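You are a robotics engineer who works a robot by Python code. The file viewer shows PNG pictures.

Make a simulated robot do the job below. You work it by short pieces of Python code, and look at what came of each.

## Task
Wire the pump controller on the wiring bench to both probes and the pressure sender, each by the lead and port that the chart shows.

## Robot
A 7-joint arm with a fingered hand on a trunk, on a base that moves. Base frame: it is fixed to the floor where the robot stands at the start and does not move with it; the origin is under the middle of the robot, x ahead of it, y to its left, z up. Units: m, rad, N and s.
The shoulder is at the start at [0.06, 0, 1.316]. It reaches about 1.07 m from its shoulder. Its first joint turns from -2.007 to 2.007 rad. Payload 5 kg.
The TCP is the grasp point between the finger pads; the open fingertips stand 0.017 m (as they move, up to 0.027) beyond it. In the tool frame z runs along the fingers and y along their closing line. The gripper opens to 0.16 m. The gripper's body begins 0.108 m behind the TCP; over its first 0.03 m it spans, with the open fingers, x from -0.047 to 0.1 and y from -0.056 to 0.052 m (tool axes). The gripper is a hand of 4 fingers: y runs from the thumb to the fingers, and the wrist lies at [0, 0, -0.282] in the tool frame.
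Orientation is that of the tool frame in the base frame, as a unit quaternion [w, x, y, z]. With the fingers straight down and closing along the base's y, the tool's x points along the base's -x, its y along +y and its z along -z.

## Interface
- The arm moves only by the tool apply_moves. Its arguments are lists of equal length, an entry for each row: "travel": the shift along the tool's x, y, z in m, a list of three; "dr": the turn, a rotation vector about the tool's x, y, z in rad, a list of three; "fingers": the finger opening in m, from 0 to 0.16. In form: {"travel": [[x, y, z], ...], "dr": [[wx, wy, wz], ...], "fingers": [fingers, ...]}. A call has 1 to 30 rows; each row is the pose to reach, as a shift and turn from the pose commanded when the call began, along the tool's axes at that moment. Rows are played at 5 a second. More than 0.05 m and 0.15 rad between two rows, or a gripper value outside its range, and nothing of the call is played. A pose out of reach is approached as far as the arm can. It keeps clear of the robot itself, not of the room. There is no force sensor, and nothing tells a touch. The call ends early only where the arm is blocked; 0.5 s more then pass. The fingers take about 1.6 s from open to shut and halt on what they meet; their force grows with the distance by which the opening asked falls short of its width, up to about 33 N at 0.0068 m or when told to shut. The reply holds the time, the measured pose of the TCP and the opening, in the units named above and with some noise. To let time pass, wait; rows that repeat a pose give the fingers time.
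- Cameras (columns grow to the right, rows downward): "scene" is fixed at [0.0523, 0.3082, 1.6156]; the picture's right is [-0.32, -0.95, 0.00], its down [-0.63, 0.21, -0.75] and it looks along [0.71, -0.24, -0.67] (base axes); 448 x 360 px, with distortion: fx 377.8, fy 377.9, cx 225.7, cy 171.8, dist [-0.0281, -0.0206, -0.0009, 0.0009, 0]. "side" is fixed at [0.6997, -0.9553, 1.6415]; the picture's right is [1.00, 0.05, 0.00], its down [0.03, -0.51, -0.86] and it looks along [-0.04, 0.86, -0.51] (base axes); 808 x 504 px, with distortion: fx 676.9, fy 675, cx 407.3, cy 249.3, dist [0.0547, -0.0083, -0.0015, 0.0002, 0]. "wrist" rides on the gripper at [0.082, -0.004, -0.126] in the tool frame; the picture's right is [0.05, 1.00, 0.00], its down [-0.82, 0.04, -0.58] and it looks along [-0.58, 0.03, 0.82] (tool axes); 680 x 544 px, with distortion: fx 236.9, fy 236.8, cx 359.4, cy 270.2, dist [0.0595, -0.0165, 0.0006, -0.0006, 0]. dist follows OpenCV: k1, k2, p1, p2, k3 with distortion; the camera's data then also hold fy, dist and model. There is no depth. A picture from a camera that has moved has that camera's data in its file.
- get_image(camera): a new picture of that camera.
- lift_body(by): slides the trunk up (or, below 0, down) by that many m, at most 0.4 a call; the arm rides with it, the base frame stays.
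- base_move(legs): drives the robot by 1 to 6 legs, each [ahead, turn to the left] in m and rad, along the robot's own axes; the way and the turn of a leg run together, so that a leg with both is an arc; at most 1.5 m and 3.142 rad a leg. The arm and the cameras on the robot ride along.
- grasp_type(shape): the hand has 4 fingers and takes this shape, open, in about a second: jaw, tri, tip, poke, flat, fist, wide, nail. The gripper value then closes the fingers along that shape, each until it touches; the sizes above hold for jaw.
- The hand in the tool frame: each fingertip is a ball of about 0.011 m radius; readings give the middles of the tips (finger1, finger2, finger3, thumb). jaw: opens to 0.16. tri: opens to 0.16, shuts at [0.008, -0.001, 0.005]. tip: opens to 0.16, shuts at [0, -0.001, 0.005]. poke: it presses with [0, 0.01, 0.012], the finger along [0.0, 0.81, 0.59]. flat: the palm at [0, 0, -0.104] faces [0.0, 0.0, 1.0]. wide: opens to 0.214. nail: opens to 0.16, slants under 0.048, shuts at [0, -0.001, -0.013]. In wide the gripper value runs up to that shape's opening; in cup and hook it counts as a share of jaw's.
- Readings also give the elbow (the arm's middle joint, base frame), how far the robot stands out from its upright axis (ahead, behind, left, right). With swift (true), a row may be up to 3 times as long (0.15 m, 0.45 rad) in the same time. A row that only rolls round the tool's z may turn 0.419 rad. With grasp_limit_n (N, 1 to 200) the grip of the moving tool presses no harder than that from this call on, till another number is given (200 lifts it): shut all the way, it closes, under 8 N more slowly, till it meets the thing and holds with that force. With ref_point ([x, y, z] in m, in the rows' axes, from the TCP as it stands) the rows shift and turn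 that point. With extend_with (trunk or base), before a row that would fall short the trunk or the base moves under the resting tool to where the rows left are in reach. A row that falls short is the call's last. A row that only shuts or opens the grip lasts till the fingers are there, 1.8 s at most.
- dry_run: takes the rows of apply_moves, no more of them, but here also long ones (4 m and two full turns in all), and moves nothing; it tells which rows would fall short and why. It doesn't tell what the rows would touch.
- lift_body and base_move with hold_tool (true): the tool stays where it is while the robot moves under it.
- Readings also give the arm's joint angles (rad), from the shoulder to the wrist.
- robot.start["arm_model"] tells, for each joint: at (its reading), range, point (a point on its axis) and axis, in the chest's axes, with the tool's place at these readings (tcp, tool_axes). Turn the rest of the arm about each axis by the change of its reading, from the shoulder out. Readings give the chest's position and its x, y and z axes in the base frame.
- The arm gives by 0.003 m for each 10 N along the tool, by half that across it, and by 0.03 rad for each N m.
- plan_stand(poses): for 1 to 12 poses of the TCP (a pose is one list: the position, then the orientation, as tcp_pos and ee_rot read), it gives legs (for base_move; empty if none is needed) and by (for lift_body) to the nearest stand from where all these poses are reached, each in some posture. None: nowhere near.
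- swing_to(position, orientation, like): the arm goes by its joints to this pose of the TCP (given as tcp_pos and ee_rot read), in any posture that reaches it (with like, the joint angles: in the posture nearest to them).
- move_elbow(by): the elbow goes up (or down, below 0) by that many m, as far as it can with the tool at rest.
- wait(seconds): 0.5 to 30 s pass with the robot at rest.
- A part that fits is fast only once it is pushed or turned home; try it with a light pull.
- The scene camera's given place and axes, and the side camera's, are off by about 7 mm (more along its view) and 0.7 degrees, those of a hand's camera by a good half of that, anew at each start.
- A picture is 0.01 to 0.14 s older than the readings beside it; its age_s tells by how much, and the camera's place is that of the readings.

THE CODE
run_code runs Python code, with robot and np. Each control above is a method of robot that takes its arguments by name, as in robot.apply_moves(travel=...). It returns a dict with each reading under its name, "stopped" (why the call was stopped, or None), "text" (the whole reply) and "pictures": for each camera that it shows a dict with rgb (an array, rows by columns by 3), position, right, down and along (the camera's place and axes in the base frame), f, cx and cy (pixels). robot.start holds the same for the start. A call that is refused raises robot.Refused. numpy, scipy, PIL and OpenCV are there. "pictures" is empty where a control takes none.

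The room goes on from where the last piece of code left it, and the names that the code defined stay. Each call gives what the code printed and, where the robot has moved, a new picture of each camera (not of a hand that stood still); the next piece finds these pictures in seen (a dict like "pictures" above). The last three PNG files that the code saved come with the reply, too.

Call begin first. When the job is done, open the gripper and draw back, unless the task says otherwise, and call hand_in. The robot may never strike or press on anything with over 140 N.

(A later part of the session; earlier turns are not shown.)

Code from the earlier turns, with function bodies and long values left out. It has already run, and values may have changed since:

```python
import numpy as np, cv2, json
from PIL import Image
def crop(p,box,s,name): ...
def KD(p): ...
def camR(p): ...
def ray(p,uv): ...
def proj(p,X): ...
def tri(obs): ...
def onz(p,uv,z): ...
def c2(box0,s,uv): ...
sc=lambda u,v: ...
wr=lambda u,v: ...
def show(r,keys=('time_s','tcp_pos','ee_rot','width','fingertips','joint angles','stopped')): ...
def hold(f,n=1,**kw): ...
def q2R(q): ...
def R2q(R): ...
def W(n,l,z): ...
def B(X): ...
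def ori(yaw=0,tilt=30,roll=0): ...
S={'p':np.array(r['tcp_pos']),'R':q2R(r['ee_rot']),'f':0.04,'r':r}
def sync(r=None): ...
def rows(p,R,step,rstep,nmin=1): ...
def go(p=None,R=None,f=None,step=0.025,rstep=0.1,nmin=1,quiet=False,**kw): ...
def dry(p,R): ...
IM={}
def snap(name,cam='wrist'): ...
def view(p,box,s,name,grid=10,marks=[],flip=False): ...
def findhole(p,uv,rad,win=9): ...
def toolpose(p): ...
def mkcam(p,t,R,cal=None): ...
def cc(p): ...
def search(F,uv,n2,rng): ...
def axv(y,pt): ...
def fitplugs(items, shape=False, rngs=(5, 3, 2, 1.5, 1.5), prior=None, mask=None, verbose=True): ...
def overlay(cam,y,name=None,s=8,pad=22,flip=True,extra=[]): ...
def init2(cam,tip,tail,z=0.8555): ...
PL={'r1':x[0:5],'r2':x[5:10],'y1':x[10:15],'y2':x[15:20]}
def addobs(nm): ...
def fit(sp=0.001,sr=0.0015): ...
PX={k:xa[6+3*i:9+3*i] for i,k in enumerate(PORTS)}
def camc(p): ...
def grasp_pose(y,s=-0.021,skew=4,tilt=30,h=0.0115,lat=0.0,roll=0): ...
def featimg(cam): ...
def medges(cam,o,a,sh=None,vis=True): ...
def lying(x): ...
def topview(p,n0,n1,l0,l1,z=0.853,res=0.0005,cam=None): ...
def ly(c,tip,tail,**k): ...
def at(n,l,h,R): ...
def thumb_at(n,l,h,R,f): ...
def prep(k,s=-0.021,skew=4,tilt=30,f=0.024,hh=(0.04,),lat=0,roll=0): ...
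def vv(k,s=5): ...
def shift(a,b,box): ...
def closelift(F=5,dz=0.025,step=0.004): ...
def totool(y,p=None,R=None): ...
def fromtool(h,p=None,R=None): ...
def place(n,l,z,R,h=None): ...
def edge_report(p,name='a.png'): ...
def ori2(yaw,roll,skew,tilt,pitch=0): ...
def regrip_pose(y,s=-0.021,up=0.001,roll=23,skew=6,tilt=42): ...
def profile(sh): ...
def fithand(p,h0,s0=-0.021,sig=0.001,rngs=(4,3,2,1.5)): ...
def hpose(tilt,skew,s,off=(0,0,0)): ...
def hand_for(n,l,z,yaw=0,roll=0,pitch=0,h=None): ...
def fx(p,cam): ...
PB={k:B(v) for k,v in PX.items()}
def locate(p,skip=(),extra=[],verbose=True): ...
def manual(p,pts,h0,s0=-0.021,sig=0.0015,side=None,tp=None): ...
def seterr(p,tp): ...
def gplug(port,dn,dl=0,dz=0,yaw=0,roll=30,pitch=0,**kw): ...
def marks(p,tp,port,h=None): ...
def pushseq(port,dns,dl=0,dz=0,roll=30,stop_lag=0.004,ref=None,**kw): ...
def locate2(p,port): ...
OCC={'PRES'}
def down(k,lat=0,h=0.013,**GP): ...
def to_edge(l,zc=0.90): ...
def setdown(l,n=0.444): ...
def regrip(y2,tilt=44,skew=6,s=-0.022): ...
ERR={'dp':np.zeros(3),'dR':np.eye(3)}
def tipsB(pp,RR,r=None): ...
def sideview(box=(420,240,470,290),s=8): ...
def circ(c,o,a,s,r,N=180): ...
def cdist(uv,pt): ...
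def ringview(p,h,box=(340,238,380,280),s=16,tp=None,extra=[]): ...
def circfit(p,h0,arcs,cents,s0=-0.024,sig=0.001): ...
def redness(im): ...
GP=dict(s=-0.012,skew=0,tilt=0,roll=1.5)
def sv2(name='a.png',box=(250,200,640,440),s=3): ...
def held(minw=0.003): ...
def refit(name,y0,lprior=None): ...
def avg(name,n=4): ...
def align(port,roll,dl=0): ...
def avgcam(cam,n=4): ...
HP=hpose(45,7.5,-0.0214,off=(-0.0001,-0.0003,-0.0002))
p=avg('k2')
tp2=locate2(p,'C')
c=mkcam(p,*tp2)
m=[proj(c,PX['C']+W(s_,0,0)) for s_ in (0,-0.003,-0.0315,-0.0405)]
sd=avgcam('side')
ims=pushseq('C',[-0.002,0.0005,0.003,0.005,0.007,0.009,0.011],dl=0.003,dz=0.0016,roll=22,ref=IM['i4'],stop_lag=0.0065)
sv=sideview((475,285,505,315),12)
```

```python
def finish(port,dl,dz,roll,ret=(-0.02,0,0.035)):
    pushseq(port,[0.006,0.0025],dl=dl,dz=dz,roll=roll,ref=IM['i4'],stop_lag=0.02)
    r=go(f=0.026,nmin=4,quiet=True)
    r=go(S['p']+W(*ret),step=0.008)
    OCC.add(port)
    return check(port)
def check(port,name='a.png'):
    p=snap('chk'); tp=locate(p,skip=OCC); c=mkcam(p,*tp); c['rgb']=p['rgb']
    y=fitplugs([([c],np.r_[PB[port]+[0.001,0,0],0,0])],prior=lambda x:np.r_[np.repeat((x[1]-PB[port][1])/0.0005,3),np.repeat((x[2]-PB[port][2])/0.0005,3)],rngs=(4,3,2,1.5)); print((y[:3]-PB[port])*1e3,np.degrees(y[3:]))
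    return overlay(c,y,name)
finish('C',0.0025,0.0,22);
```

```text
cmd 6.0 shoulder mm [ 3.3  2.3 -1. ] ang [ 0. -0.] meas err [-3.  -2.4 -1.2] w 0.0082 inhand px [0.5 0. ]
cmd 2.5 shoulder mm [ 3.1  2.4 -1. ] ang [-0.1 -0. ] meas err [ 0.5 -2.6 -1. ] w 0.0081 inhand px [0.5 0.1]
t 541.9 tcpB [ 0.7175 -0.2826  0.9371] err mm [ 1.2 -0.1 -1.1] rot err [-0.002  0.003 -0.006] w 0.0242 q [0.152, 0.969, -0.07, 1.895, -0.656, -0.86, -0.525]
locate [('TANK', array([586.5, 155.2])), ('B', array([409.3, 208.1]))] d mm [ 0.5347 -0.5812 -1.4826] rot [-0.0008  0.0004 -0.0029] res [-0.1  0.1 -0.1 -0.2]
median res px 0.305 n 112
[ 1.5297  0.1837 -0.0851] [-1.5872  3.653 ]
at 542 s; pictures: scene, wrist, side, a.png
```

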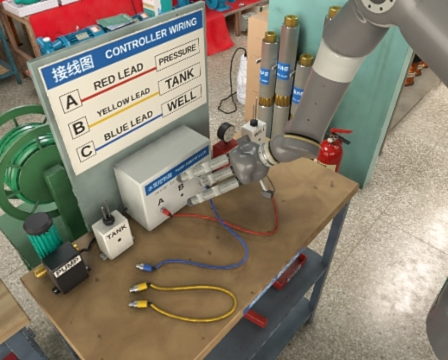

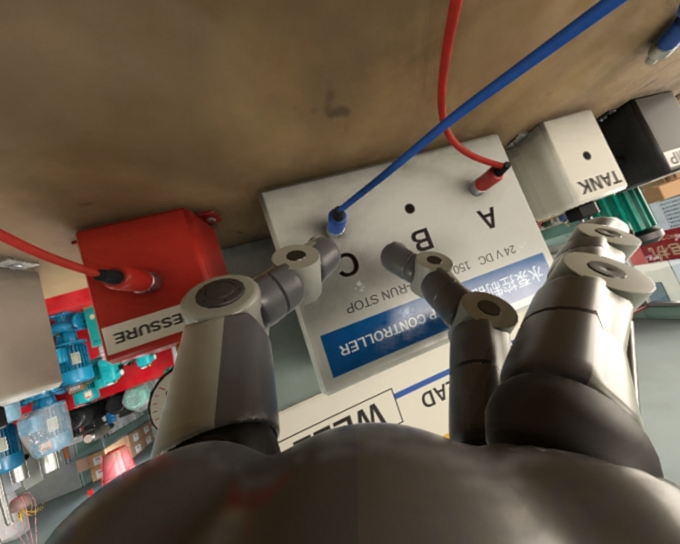

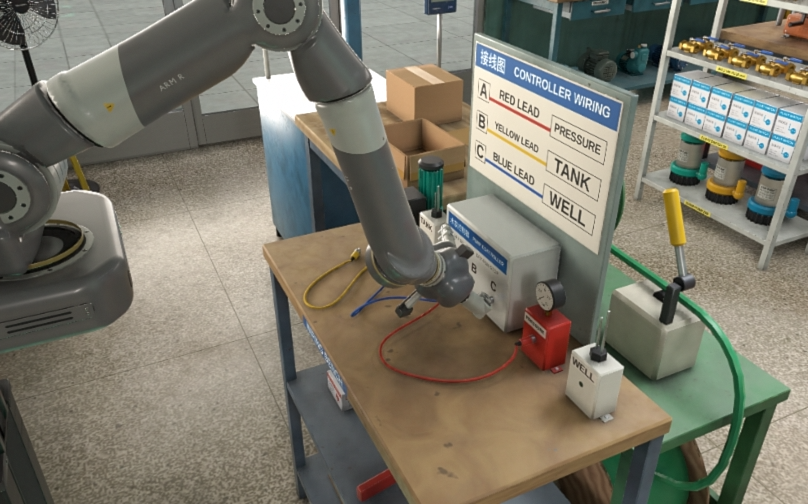

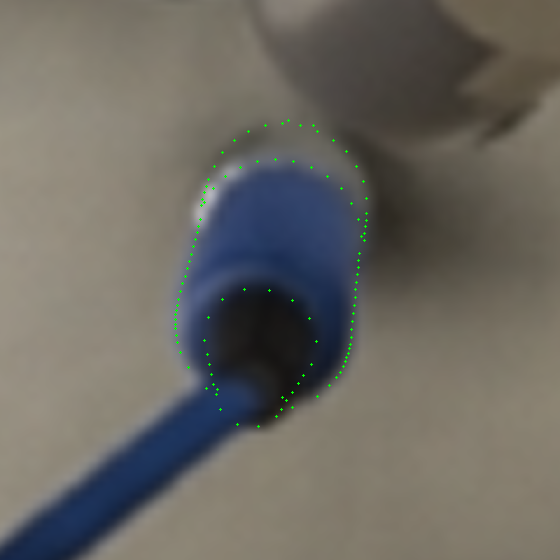

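```python
ERR['dp']=np.zeros(3);ERR['dR']=np.eye(3)
r=go(S['p']+W(-0.06,0,0.05),step=0.02)
r=go(W(0.60,-0.07,0.99),ori(0,0),f=0.021,step=0.02,rstep=0.08)
p=snap('sv'); 
Image.fromarray(topview(p,0.40,0.80,-0.45,0.2,res=0.0005)).save('a.png')
```

```text
t 543.1 tcpB [ 0.6584 -0.2835  0.9872] err mm [ 2.1 -1.  -1. ] rot err [-0.002  0.003 -0.006] w 0.0242 q [0.168, 0.792, -0.08, 2.126, -0.634, -0.909, -0.565]
t 546.1 tcpB [ 0.6003 -0.0719  0.9901] err mm [ 0.3 -1.9  0.1] rot err [-0.001 -0.004 -0.001] w 0.0215 q [0.166, 0.949, 0.757, 1.632, -1.08, 1.049, -0.955]
at 546 s; pictures: scene, wrist, side, a.png
```

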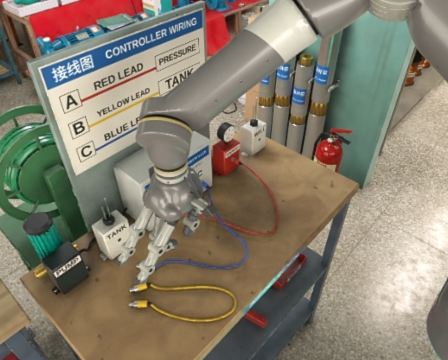

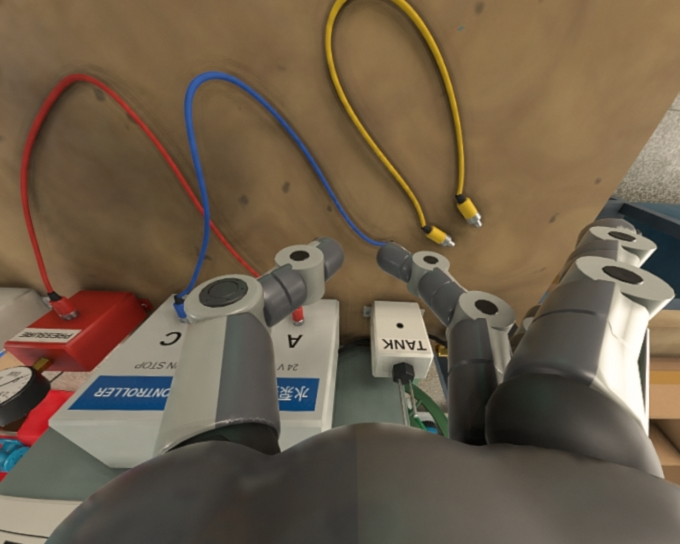

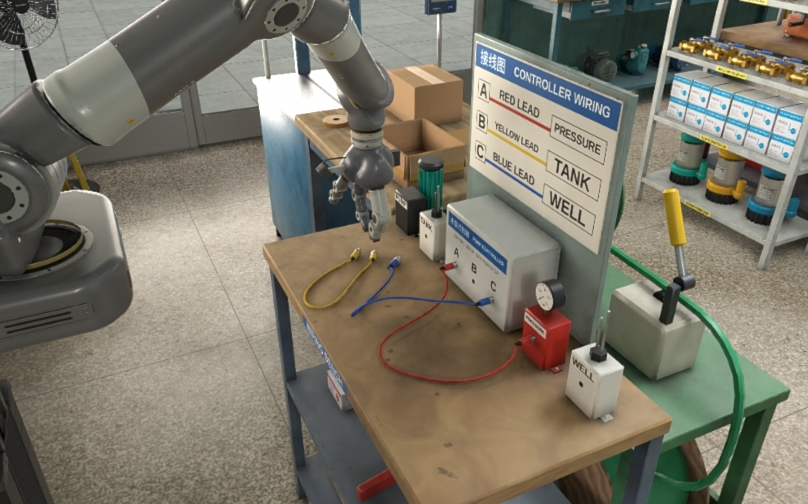

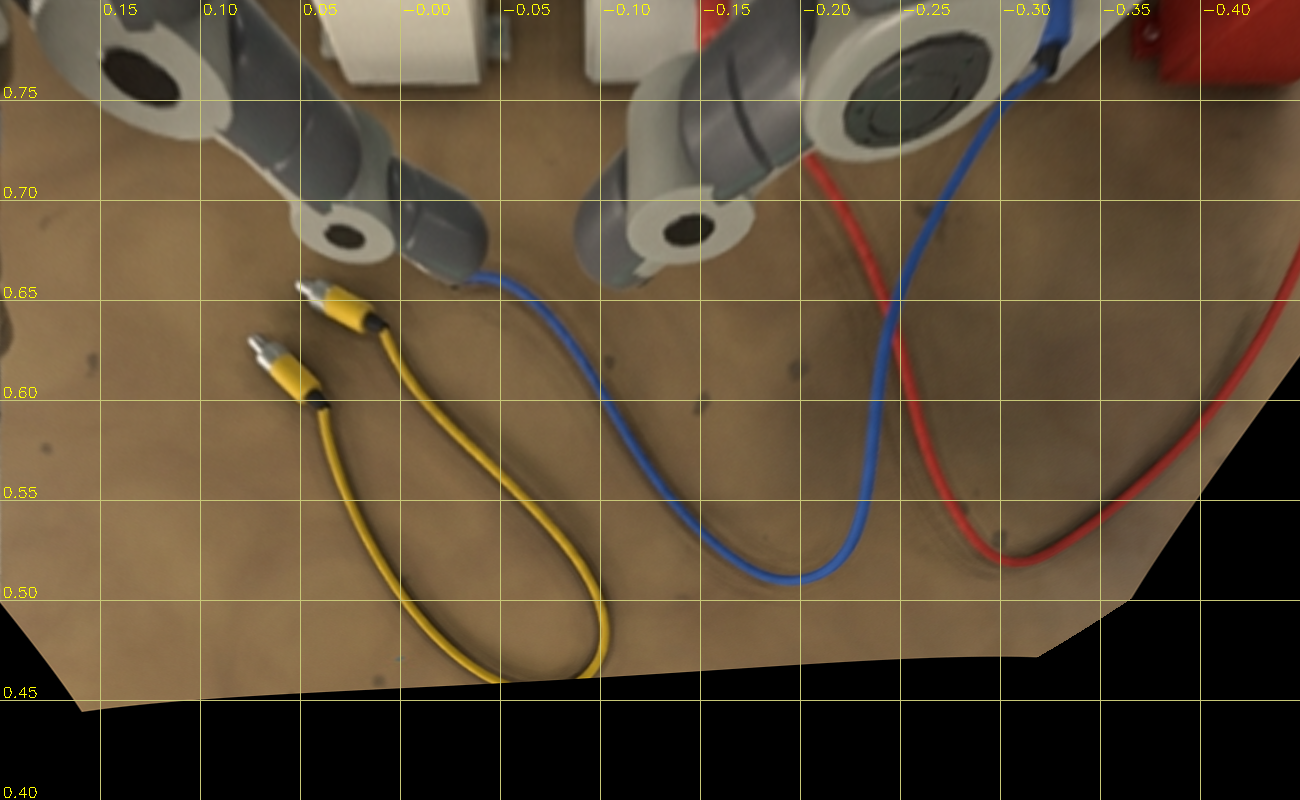

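```python
c=camc(IM['sv']); PL['y1']=ly(c,(454,245),(423,228)); PL['y2']=ly(c,(480,226),(459,196)); print(PL['y1'],PL['y2'])
r=go(W(0.672,-0.02,0.93),ori(40,0),step=0.015,rstep=0.08)
p=snap('sv2'); view(p,(280,150,460,330),4,'a.png',grid=10);
```

```text
len 0.047829000667722305
median res px 0.288 n 131
len 0.04852906059297243
median res px 0.191 n 133
[ 0.6513  0.0393  0.857   1.0923 -0.0059] [0.6213 0.0629 0.857  0.797  0.0002]
t 548.5 tcpB [ 0.6727 -0.021   0.9287] err mm [ 0.7 -1.  -1.3] rot err [-0.003  0.006 -0.006] w 0.0215 q [0.012, 1.22, 0.745, 1.225, -1.176, 1.19, -1.761]
at 548 s; pictures: scene, wrist, side, a.png
```

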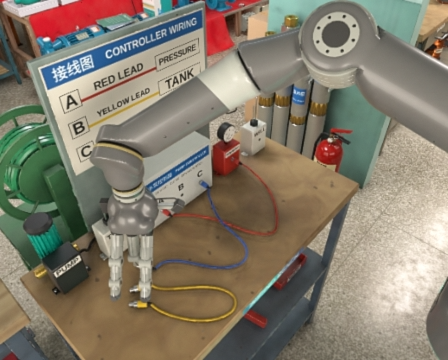

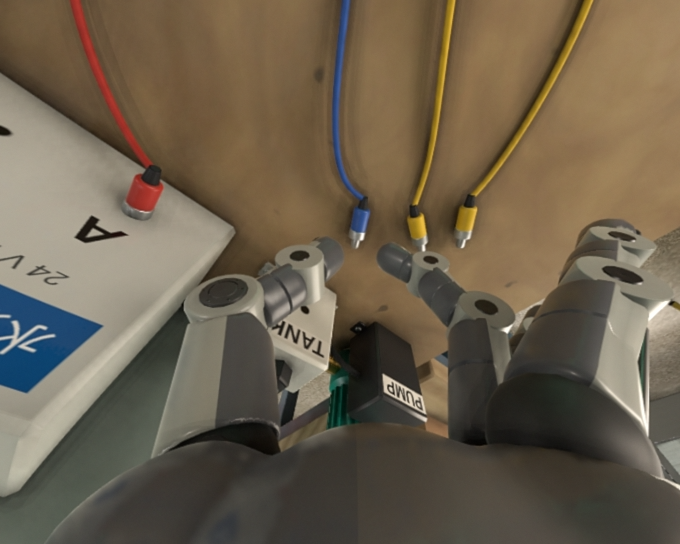

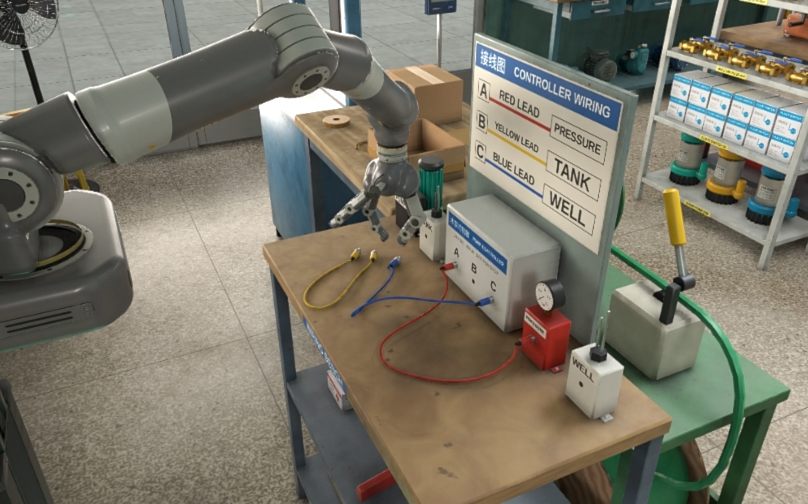

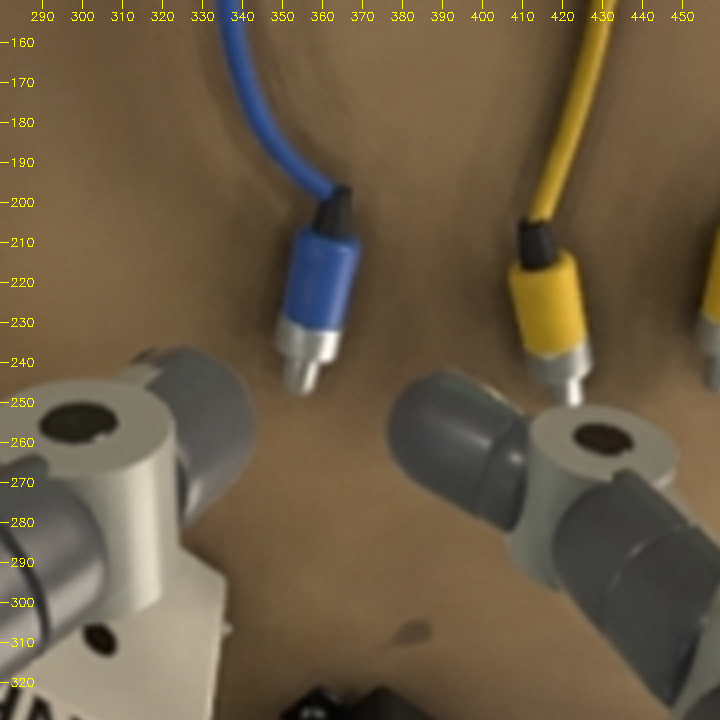

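```python
c=camc(IM['sv2']); PL['b2']=ly(c,(354.5,248),(364,196)); print(PL['b2'],np.degrees(PL['b2'][3]))
prep('b2',f=0.021,hh=(0.045,0.026),**GP); print(totool(PL['b2']))
y=down('b2',lat=0,**GP); Image.fromarray(vv('k0')).save('a.png'); print(S['r']['fingertips'])
```

```text
len 0.05109096096018425
median res px 0.17 n 137
[ 0.6892 -0.0089  0.8571  0.5531 -0.    ] 31.69163826924477
median res px 0.182 n 137
b2 [ 0.6888 -0.0097  0.8574  0.5414  0.0004] 31.02075384642783
median res px 0.119 n 135
b2 [ 0.6877 -0.0104  0.8594  0.5391  0.0001] 30.88707134256256
(array([-0.0107, -0.001 ,  0.0216]), array([-1.    , -0.0023, -0.0002]))
t 551.0 tcpB [ 0.6784 -0.0168  0.8705] err mm [ 1.2 -0.6  2.5] rot err [-0.005  0.001  0.005] w 0.0223 q [-0.01, 1.346, 0.728, 1.133, -1.183, 1.131, -1.62]
median res px 0.088 n 133
[ 0.6875 -0.0103  0.8571  0.5367 -0.0012] (array([-0.0118, -0.0004,  0.0109]), array([-1.    , -0.0024,  0.0012]))
[[0.0305, 0.1257, -0.0152], [0.0004, 0.0209, 0.0061], [-0.0308, 0.1248, -0.0151], [0.0006, -0.0227, 0.0037]]
at 551 s; pictures: scene, wrist, side, a.png
```

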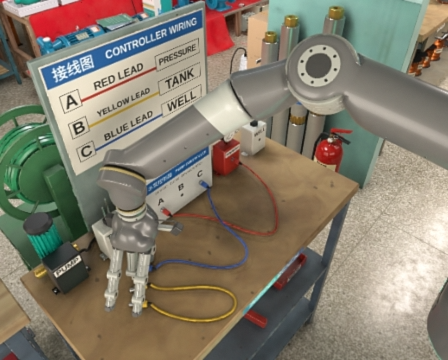

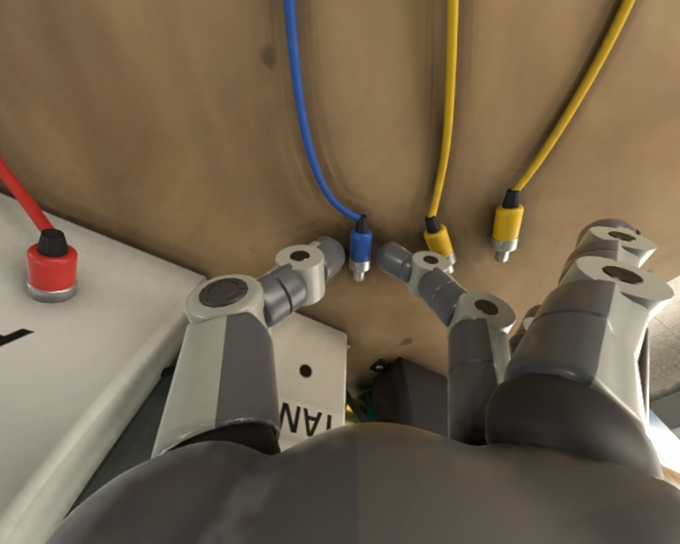

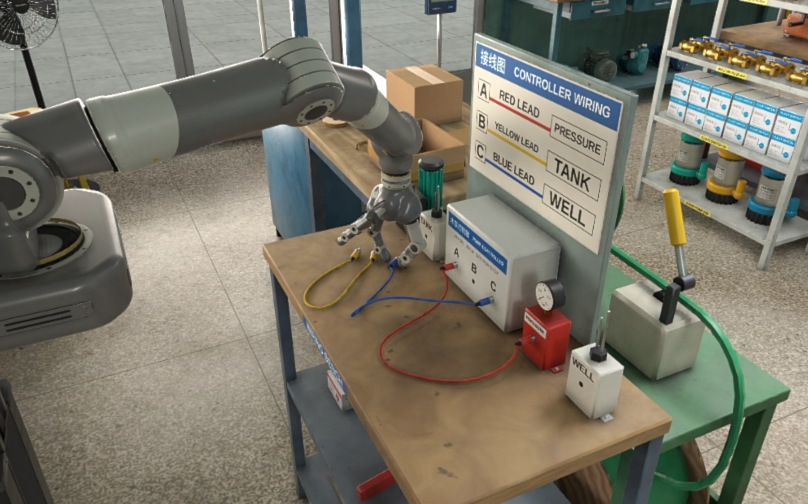

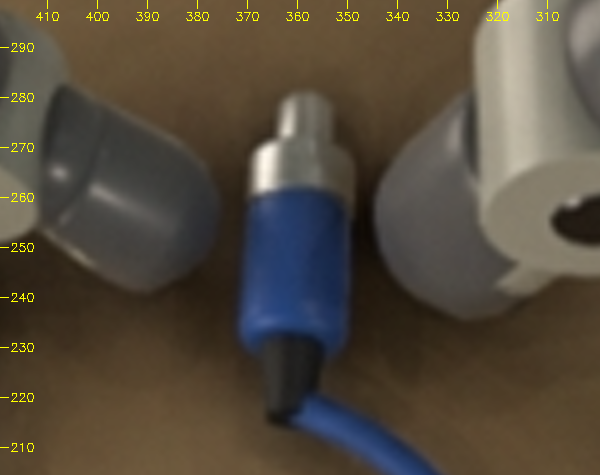

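```python
r=go(S['p']+[0,0,0.0007])
HP=totool(y); r=closelift(5,0.012)
HP=(np.array([HP[0][0],-0.0003,0.0111]),np.array([-1.,0.003,0.002]))
p=snap('k1'); Image.fromarray(vv('k1')).save('a.png')
```

```text
t 551.4 tcpB [ 0.6785 -0.0169  0.8704] err mm [ 1.3 -0.6  1.7] rot err [-0.005  0.001  0.005] w 0.0223 q [-0.01, 1.346, 0.726, 1.134, -1.183, 1.131, -1.62]
None 0.0083 [[0.0298, 0.1052, 0.0004], [-0.0006, 0.0131, 0.0067], [-0.03, 0.1068, -0.0009], [-0.0002, -0.0177, 0.0046]] [ 0.0015 -0.0015 -0.0001]
at 554 s; pictures: scene, wrist, side, a.png
```

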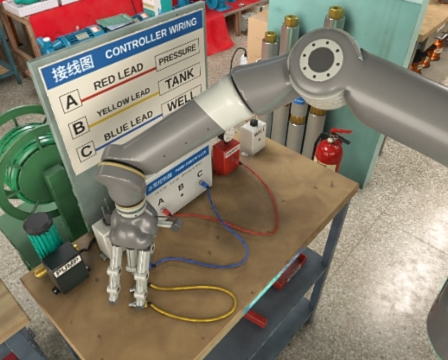

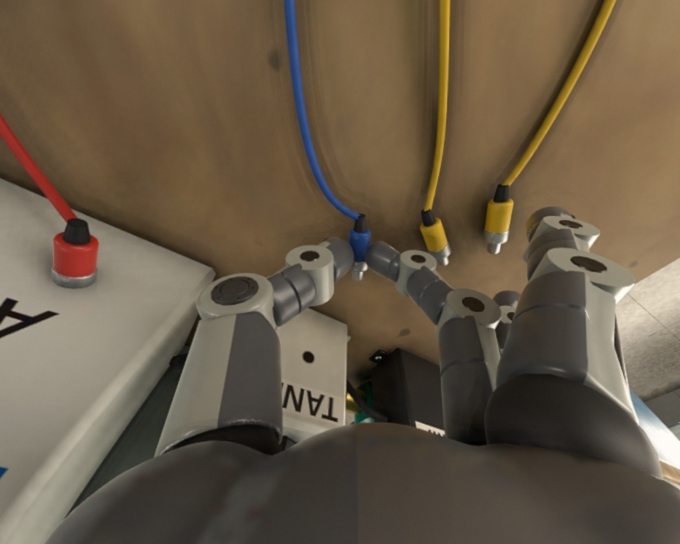

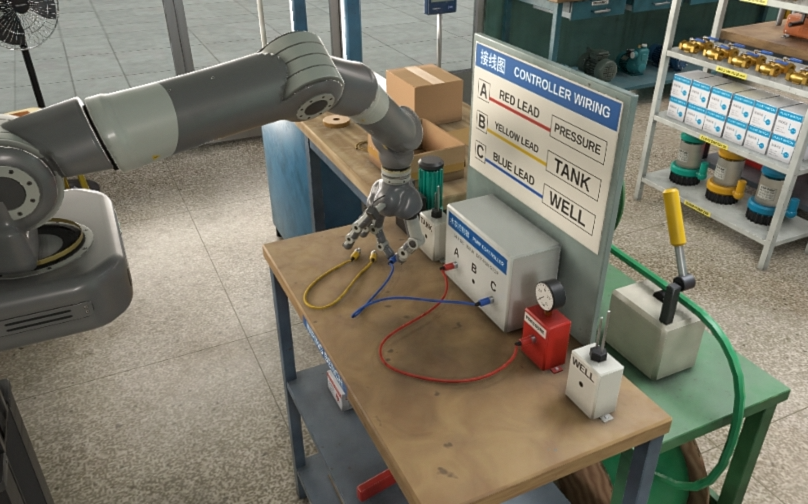

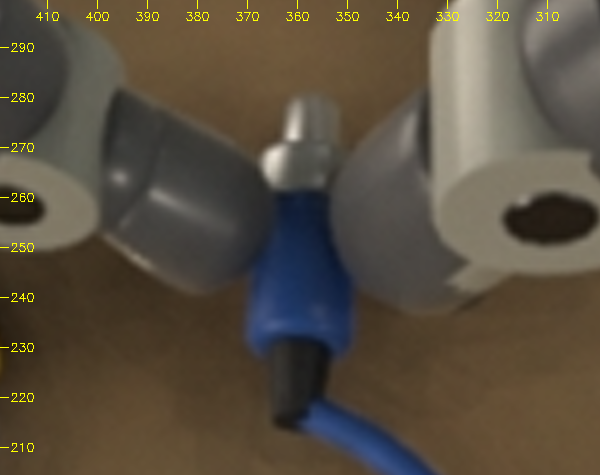

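```python
ims=[]
for n_,l_,z_,yw in [(0.65,-0.06,0.90,15),(0.63,-0.17,0.95,-10),(0.62,-0.29,0.98,-30),(0.60,-0.41,0.98,-50)]:
    R1=ori(yw,0,0); r=go(place(n_,l_,z_,R1),R1,step=0.006,rstep=0.03); ims.append(sv2(None,(290,220,590,420),2.5)); held(0.006)
Image.fromarray(np.vstack([np.hstack(ims[:2]),np.hstack(ims[2:])])).save('a.png')
```

```text
t 556.4 tcpB [ 0.6394 -0.0626  0.9114] err mm [0.9 0.2 0.3] rot err [-0.002  0.002  0.001] w 0.0083 q [0.106, 1.157, 0.719, 1.438, -1.166, 1.042, -1.236]
t 560.9 tcpB [ 0.6194 -0.1689  0.9612] err mm [ 1.  -1.2  0.1] rot err [-0.003 -0.001  0.002] w 0.0082 q [0.314, 0.972, 0.71, 1.655, -1.077, 0.977, -0.911]
t 565.4 tcpB [ 0.6103 -0.2848  0.9912] err mm [ 0.4 -1.   0.1] rot err [ 0.002  0.003 -0.001] w 0.0079 q [0.506, 0.862, 0.675, 1.724, -0.96, 0.953, -0.808]
t 569.9 tcpB [ 0.5923 -0.4019  0.9919] err mm [-0.3 -1.2  0.8] rot err [-0.002  0.001 -0.006] w 0.0079 q [0.679, 0.833, 0.618, 1.74, -0.899, 0.916, -0.681]
at 570 s; pictures: scene, wrist, side, a.png
```

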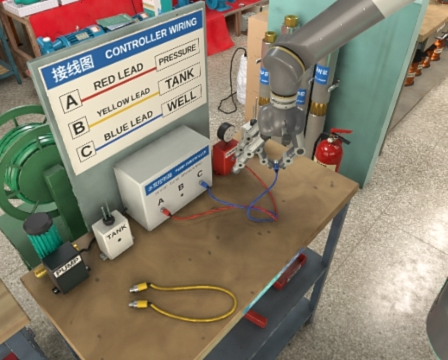

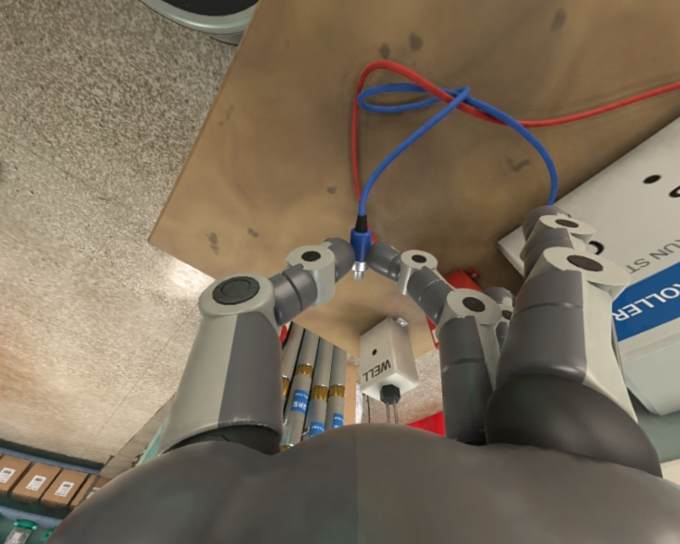

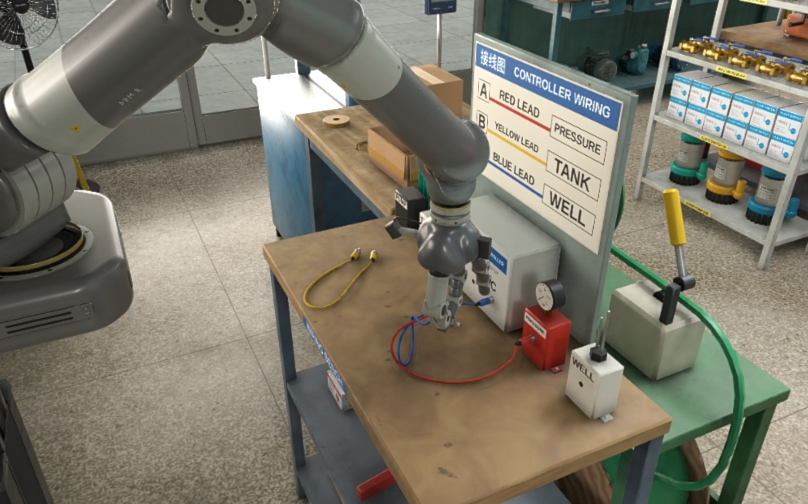

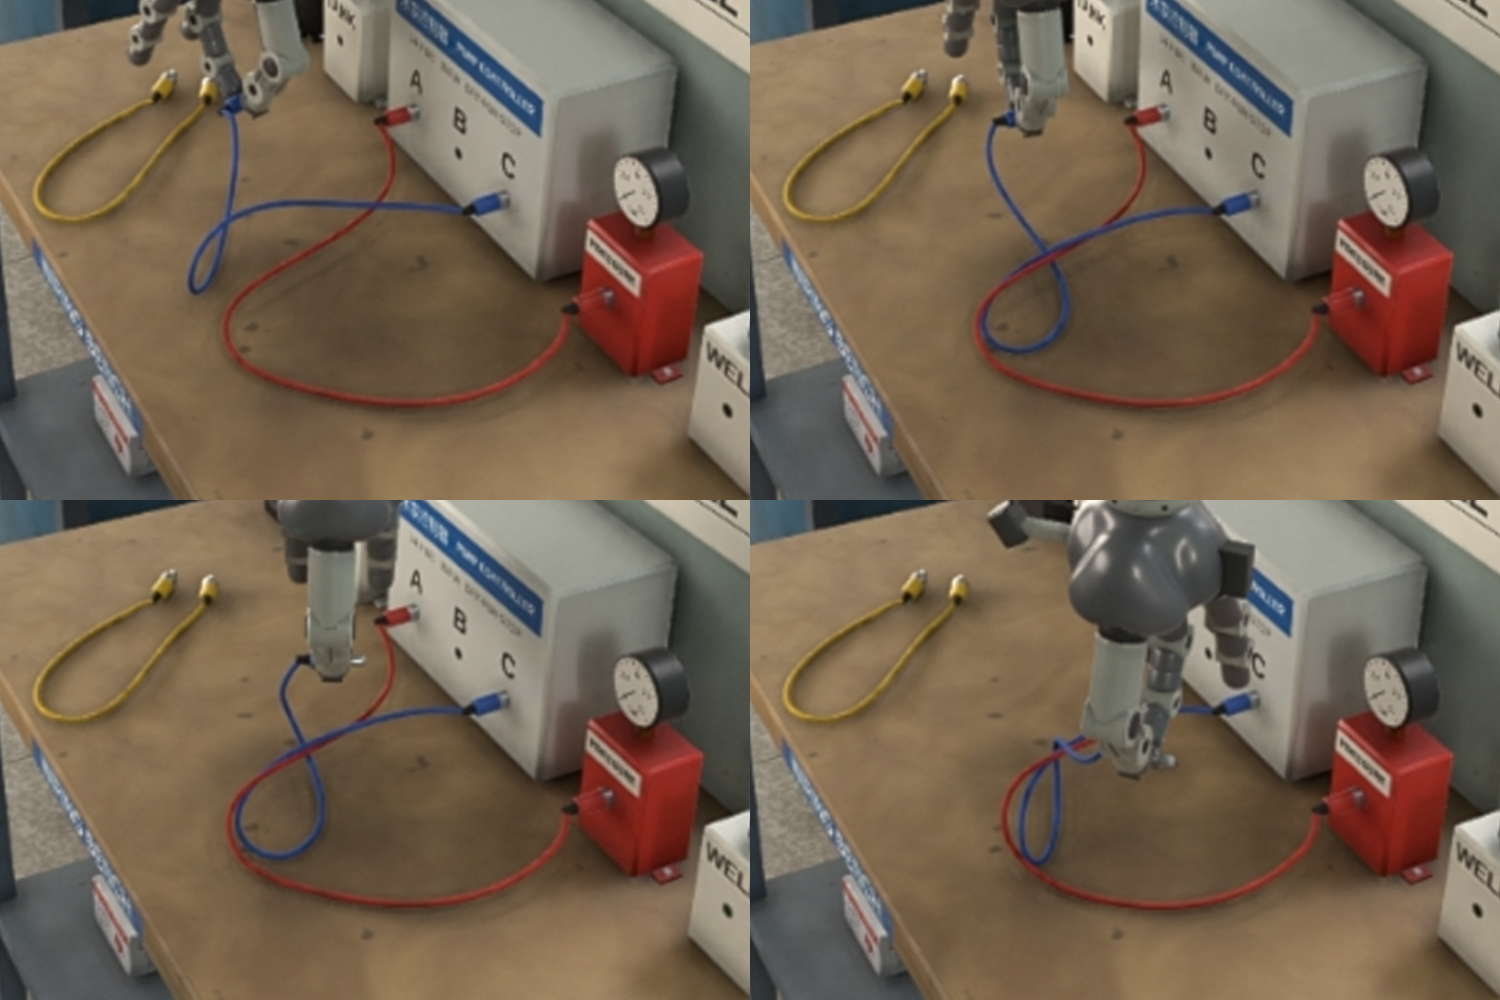

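```python
ims=[]
for n_,l_,z_,yw,ro in [(0.54,-0.39,0.93,-72,3),(0.49,-0.37,0.885,-90,12)]:
    R1=ori(yw,0,ro); r=go(place(n_,l_,z_,R1),R1,step=0.005,rstep=0.03); ims.append(sv2(None,(290,220,590,420),2.5)); held(0.006)
Image.fromarray(np.hstack(ims)).save('a.png')
```

```text
t 573.5 tcpB [ 0.5376 -0.3789  0.9404] err mm [ 1.5 -0.1 -0.7] rot err [-0.001  0.    -0.001] w 0.0069 q [0.637, 0.791, 0.503, 1.974, -0.852, 0.585, -0.119]
t 576.7 tcpB [ 0.4892 -0.3581  0.8961] err mm [1.3 0.1 0.2] rot err [-0.001  0.002  0.001] w 0.0068 q [0.223, 0.738, 0.019, 2.234, -0.74, -0.052, 0.545]
at 577 s; pictures: scene, wrist, side, a.png
```

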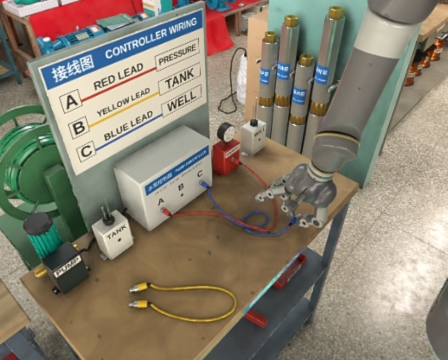

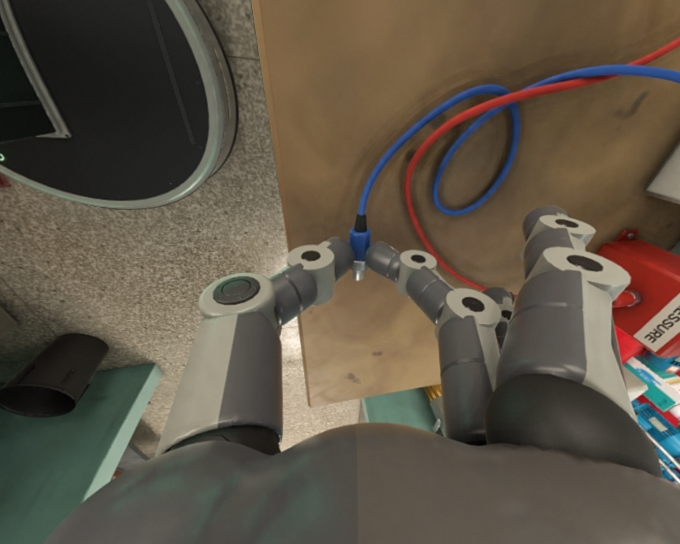

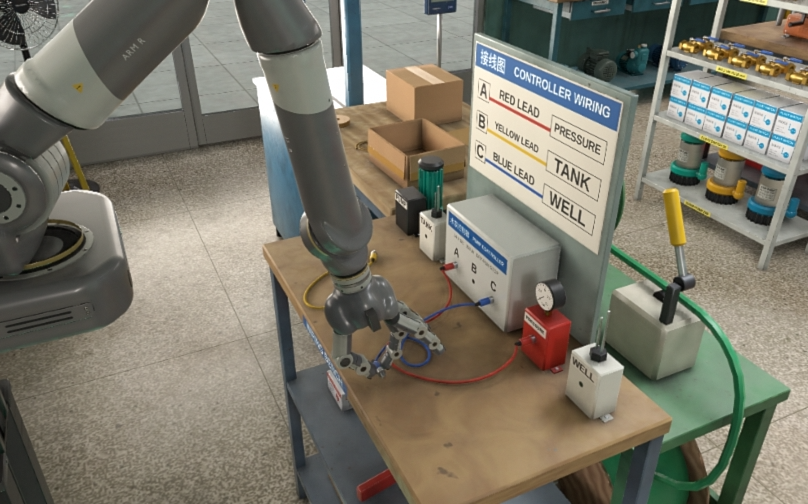

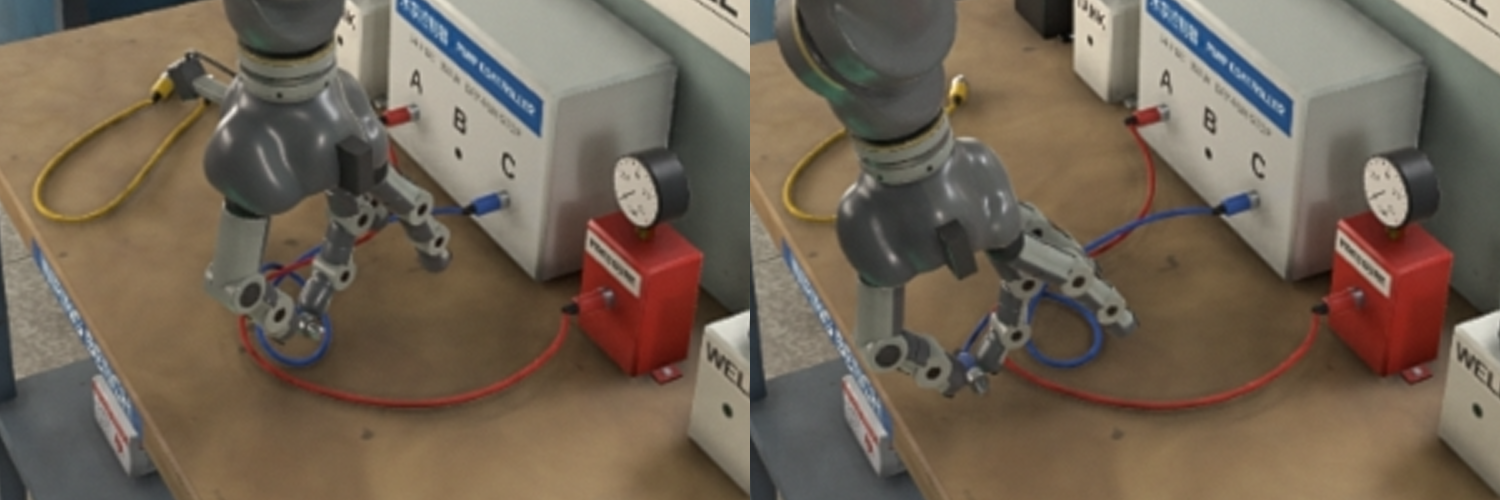

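```python
LE=-0.35
Re=ori(-90,0,23)
R1=ori(-90,0,15); r=go(place(0.475,-0.36,0.871,R1),R1,step=0.004,rstep=0.03); held(0.005)
r=go(place(0.447,LE,0.869,Re),Re,step=0.004,rstep=0.03); held(0.005)
r=go(place(0.4437,LE,0.864,Re),Re,step=0.004); held(0.005); p=snap('k0'); edge_report(p,None)
y=fitplugs([([camc(p)],fromtool(HP))],prior=lambda x:np.repeat((x[2]-0.864)/0.001,3),rngs=(3,2,1.5)); print(y,fromtool(HP))
Image.fromarray(np.hstack([vv('k0'),cv2.resize(overlay(camc(p),y),(475,475))])).save('a.png')
```

```text
t 578.4 tcpB [ 0.4725 -0.3485  0.8818] err mm [ 0.1 -0.3  0. ] rot err [0.001 0.002 0.006] w 0.0045 q [0.028, 0.778, -0.173, 2.304, -0.625, -0.29, 0.623]
Traceback (most recent call last):
  File "code128", line 3, in <module>
    R1=ori(-90,0,15); r=go(place(0.475,-0.36,0.871,R1),R1,step=0.004,rstep=0.03); held(0.005)
                                                                                  ~~~~^^^^^^^
  File "code103", line 4, in held
    if S['r']['width']<minw: raise RuntimeError('lost plug')
                             ^^^^^^^^^^^^^^^^^^^^^^^^^^^^^^^
RuntimeError: lost plug
at 578 s; pictures: scene, wrist, side
```

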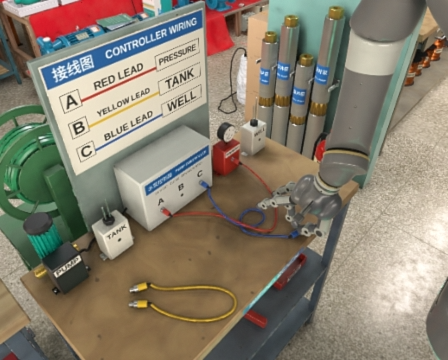

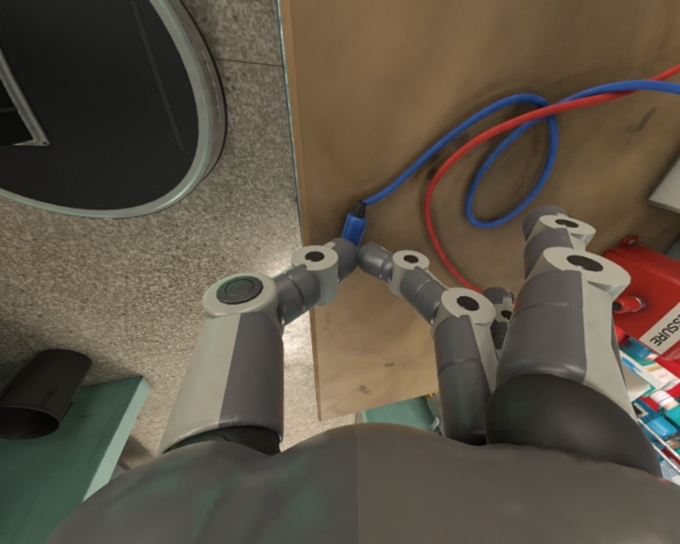

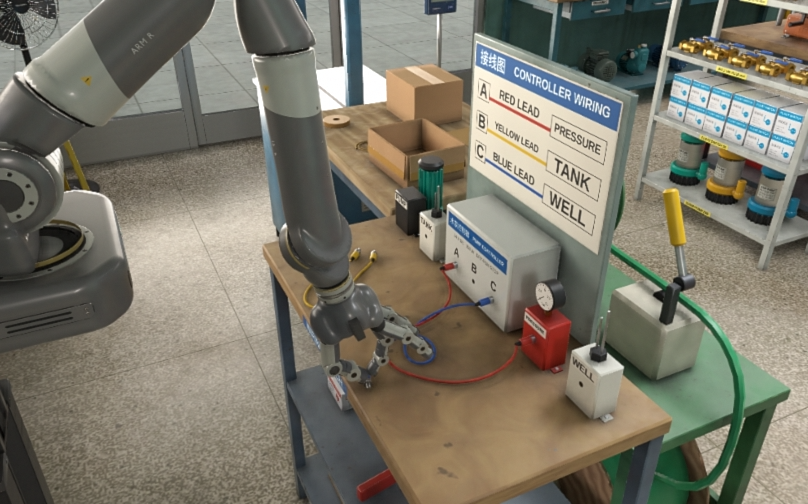

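```python
r=go(S['p']+W(-0.004,0,0.001),f=0.021,nmin=4); p=snap('k0'); print(tipsB(S['p'],S['R']))
view(p,(310,180,410,300),6,'a.png',grid=10);
```

```text
t 580.2 tcpB [ 0.4678 -0.3497  0.8836] err mm [-0.6 -1.6  0.8] rot err [0.001 0.002 0.006] w 0.0216 q [0.023, 0.775, -0.182, 2.316, -0.614, -0.3, 0.62]
[[ 0.5826 -0.3182  0.9272]
 [ 0.4901 -0.348   0.8818]
 [ 0.5829 -0.3791  0.9262]
 [ 0.4468 -0.3484  0.8728]]
at 580 s; pictures: scene, wrist, side, a.png
```

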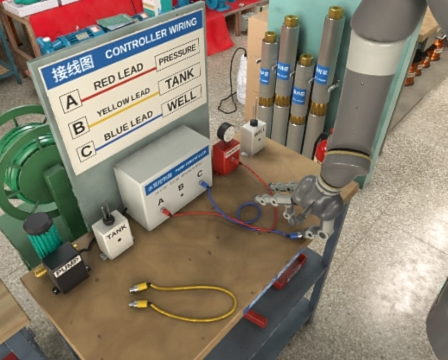

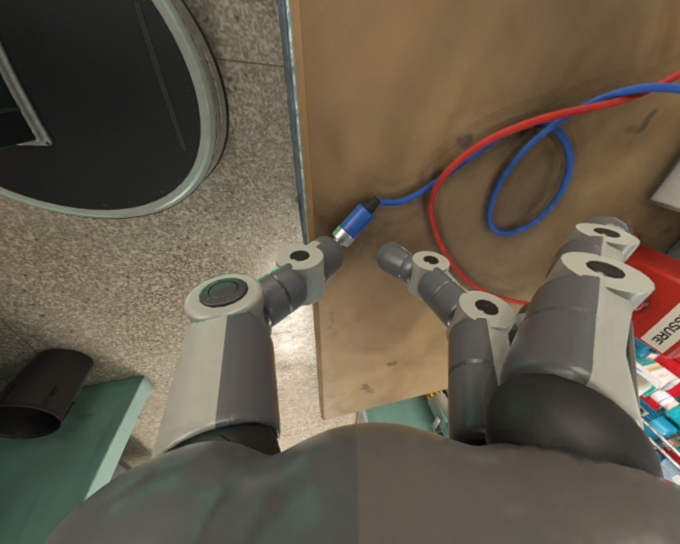

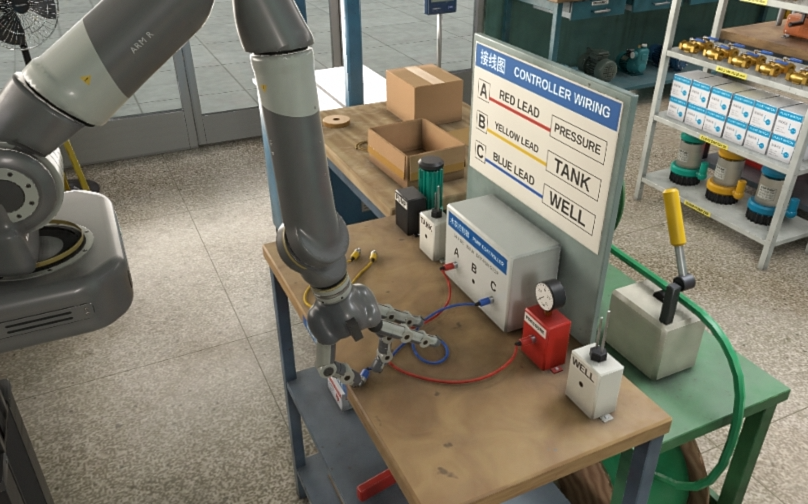

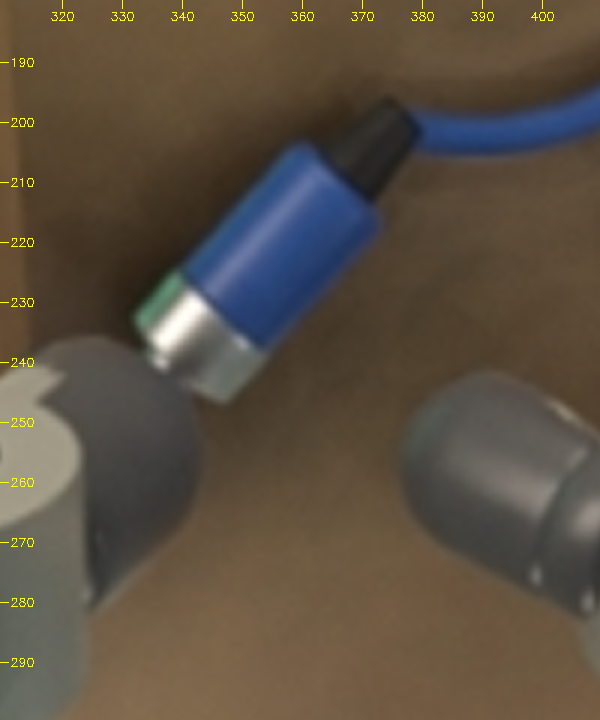

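```python
c=camc(IM['k0']); PL['b2']=ly(c,(331,249),(377,198)); print(PL['b2'],np.degrees(PL['b2'][3]))
GP2=dict(s=-0.020,skew=0,tilt=0,roll=1.5)
r=go(S['p']+[0,0,0.02],step=0.007)
prep('b2',f=0.021,hh=(0.045,0.028),**GP2); print(totool(PL['b2']))
Image.fromarray(vv('pre')).save('a.png')
```

```text
len 0.047595296099382976
median res px 0.123 n 143
[ 0.4599 -0.3457  0.857  -2.2927  0.0003] -131.3625701150344
t 581.3 tcpB [ 0.4693 -0.3498  0.9018] err mm [ 0.9 -1.6 -1. ] rot err [-0.002  0.     0.005] w 0.0223 q [0.058, 0.71, -0.148, 2.337, -0.665, -0.244, 0.621]
median res px 0.239 n 133
b2 [ 0.4602 -0.3454  0.8573 -2.29   -0.0034] -131.20716808464803
median res px 0.176 n 133
b2 [ 0.4606 -0.3452  0.8584 -2.2873 -0.0033] -131.053462678085
(array([-0.0195, -0.0008,  0.0246]), array([-1.    ,  0.0026,  0.0034]))
at 584 s; pictures: scene, wrist, side, a.png
```

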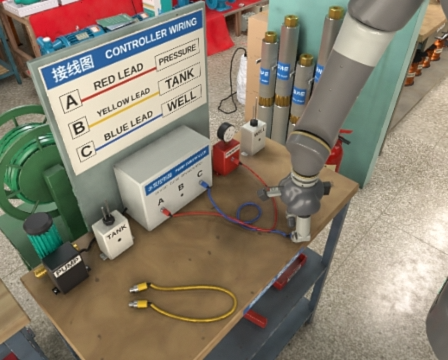

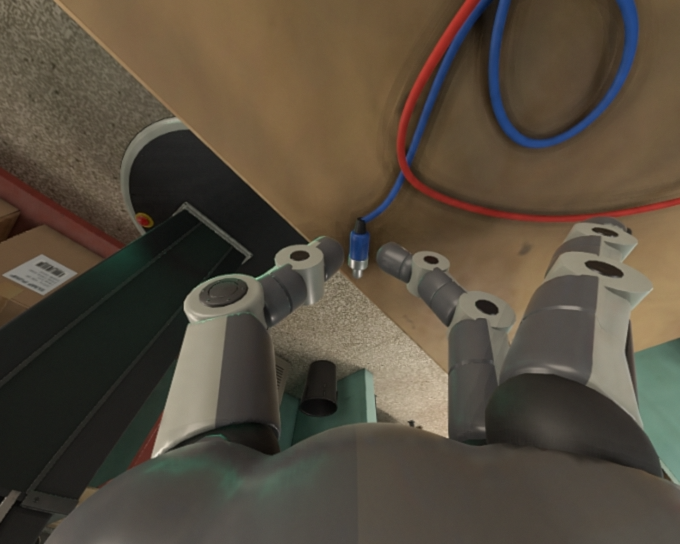

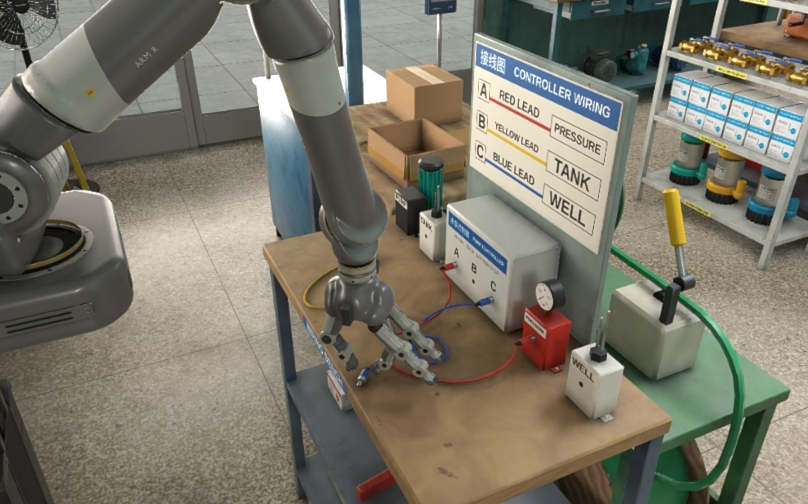

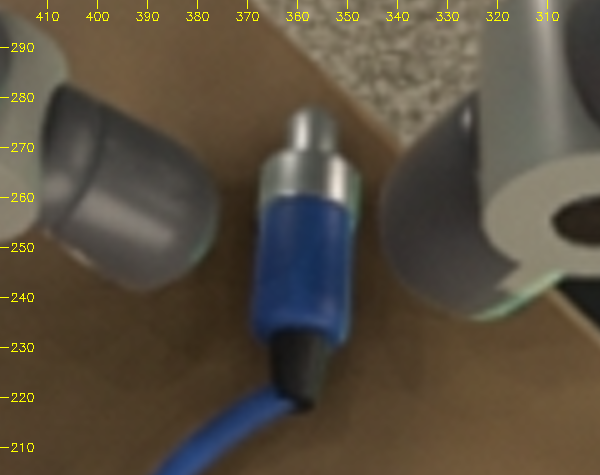

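```python
y=down('b2',lat=0,h=0.0133,**GP2); a=vv('k0')
HP=totool(y); r=closelift(5,0.002)
p=snap('k1'); y=fitplugs([([camc(p)],fromtool(HP))],prior=lambda x:np.repeat((x[2]-0.858)/0.001,3),rngs=(3,2,1.5)); print(y,totool(y))
Image.fromarray(np.hstack([a,vv('k1')])).save('a.png')
```

```text
t 584.8 tcpB [ 0.473  -0.3305  0.8689] err mm [-1.1 -0.2  0.6] rot err [0.002 0.001 0.003] w 0.0225 q [0.182, 0.822, 0.075, 2.119, -0.419, 0.225, 0.873]
median res px 0.129 n 129
[ 0.461  -0.3453  0.8571 -2.2907 -0.0023] (array([-0.0198, -0.0004,  0.0112]), array([-1.    , -0.0034,  0.0022]))
None 0.0101 [[0.0303, 0.11, -0.0026], [-0.0002, 0.0127, 0.0057], [-0.0302, 0.1106, -0.0029], [0.0, -0.0169, 0.0035]] [-0.0008 -0.0003 -0.0011]
median res px 0.249 n 128
[ 0.4595 -0.3452  0.8582 -2.2868  0.0051] (array([-0.0208, -0.0015,  0.0121]), array([-1.    ,  0.0007, -0.0051]))
at 587 s; pictures: scene, wrist, side, a.png
```

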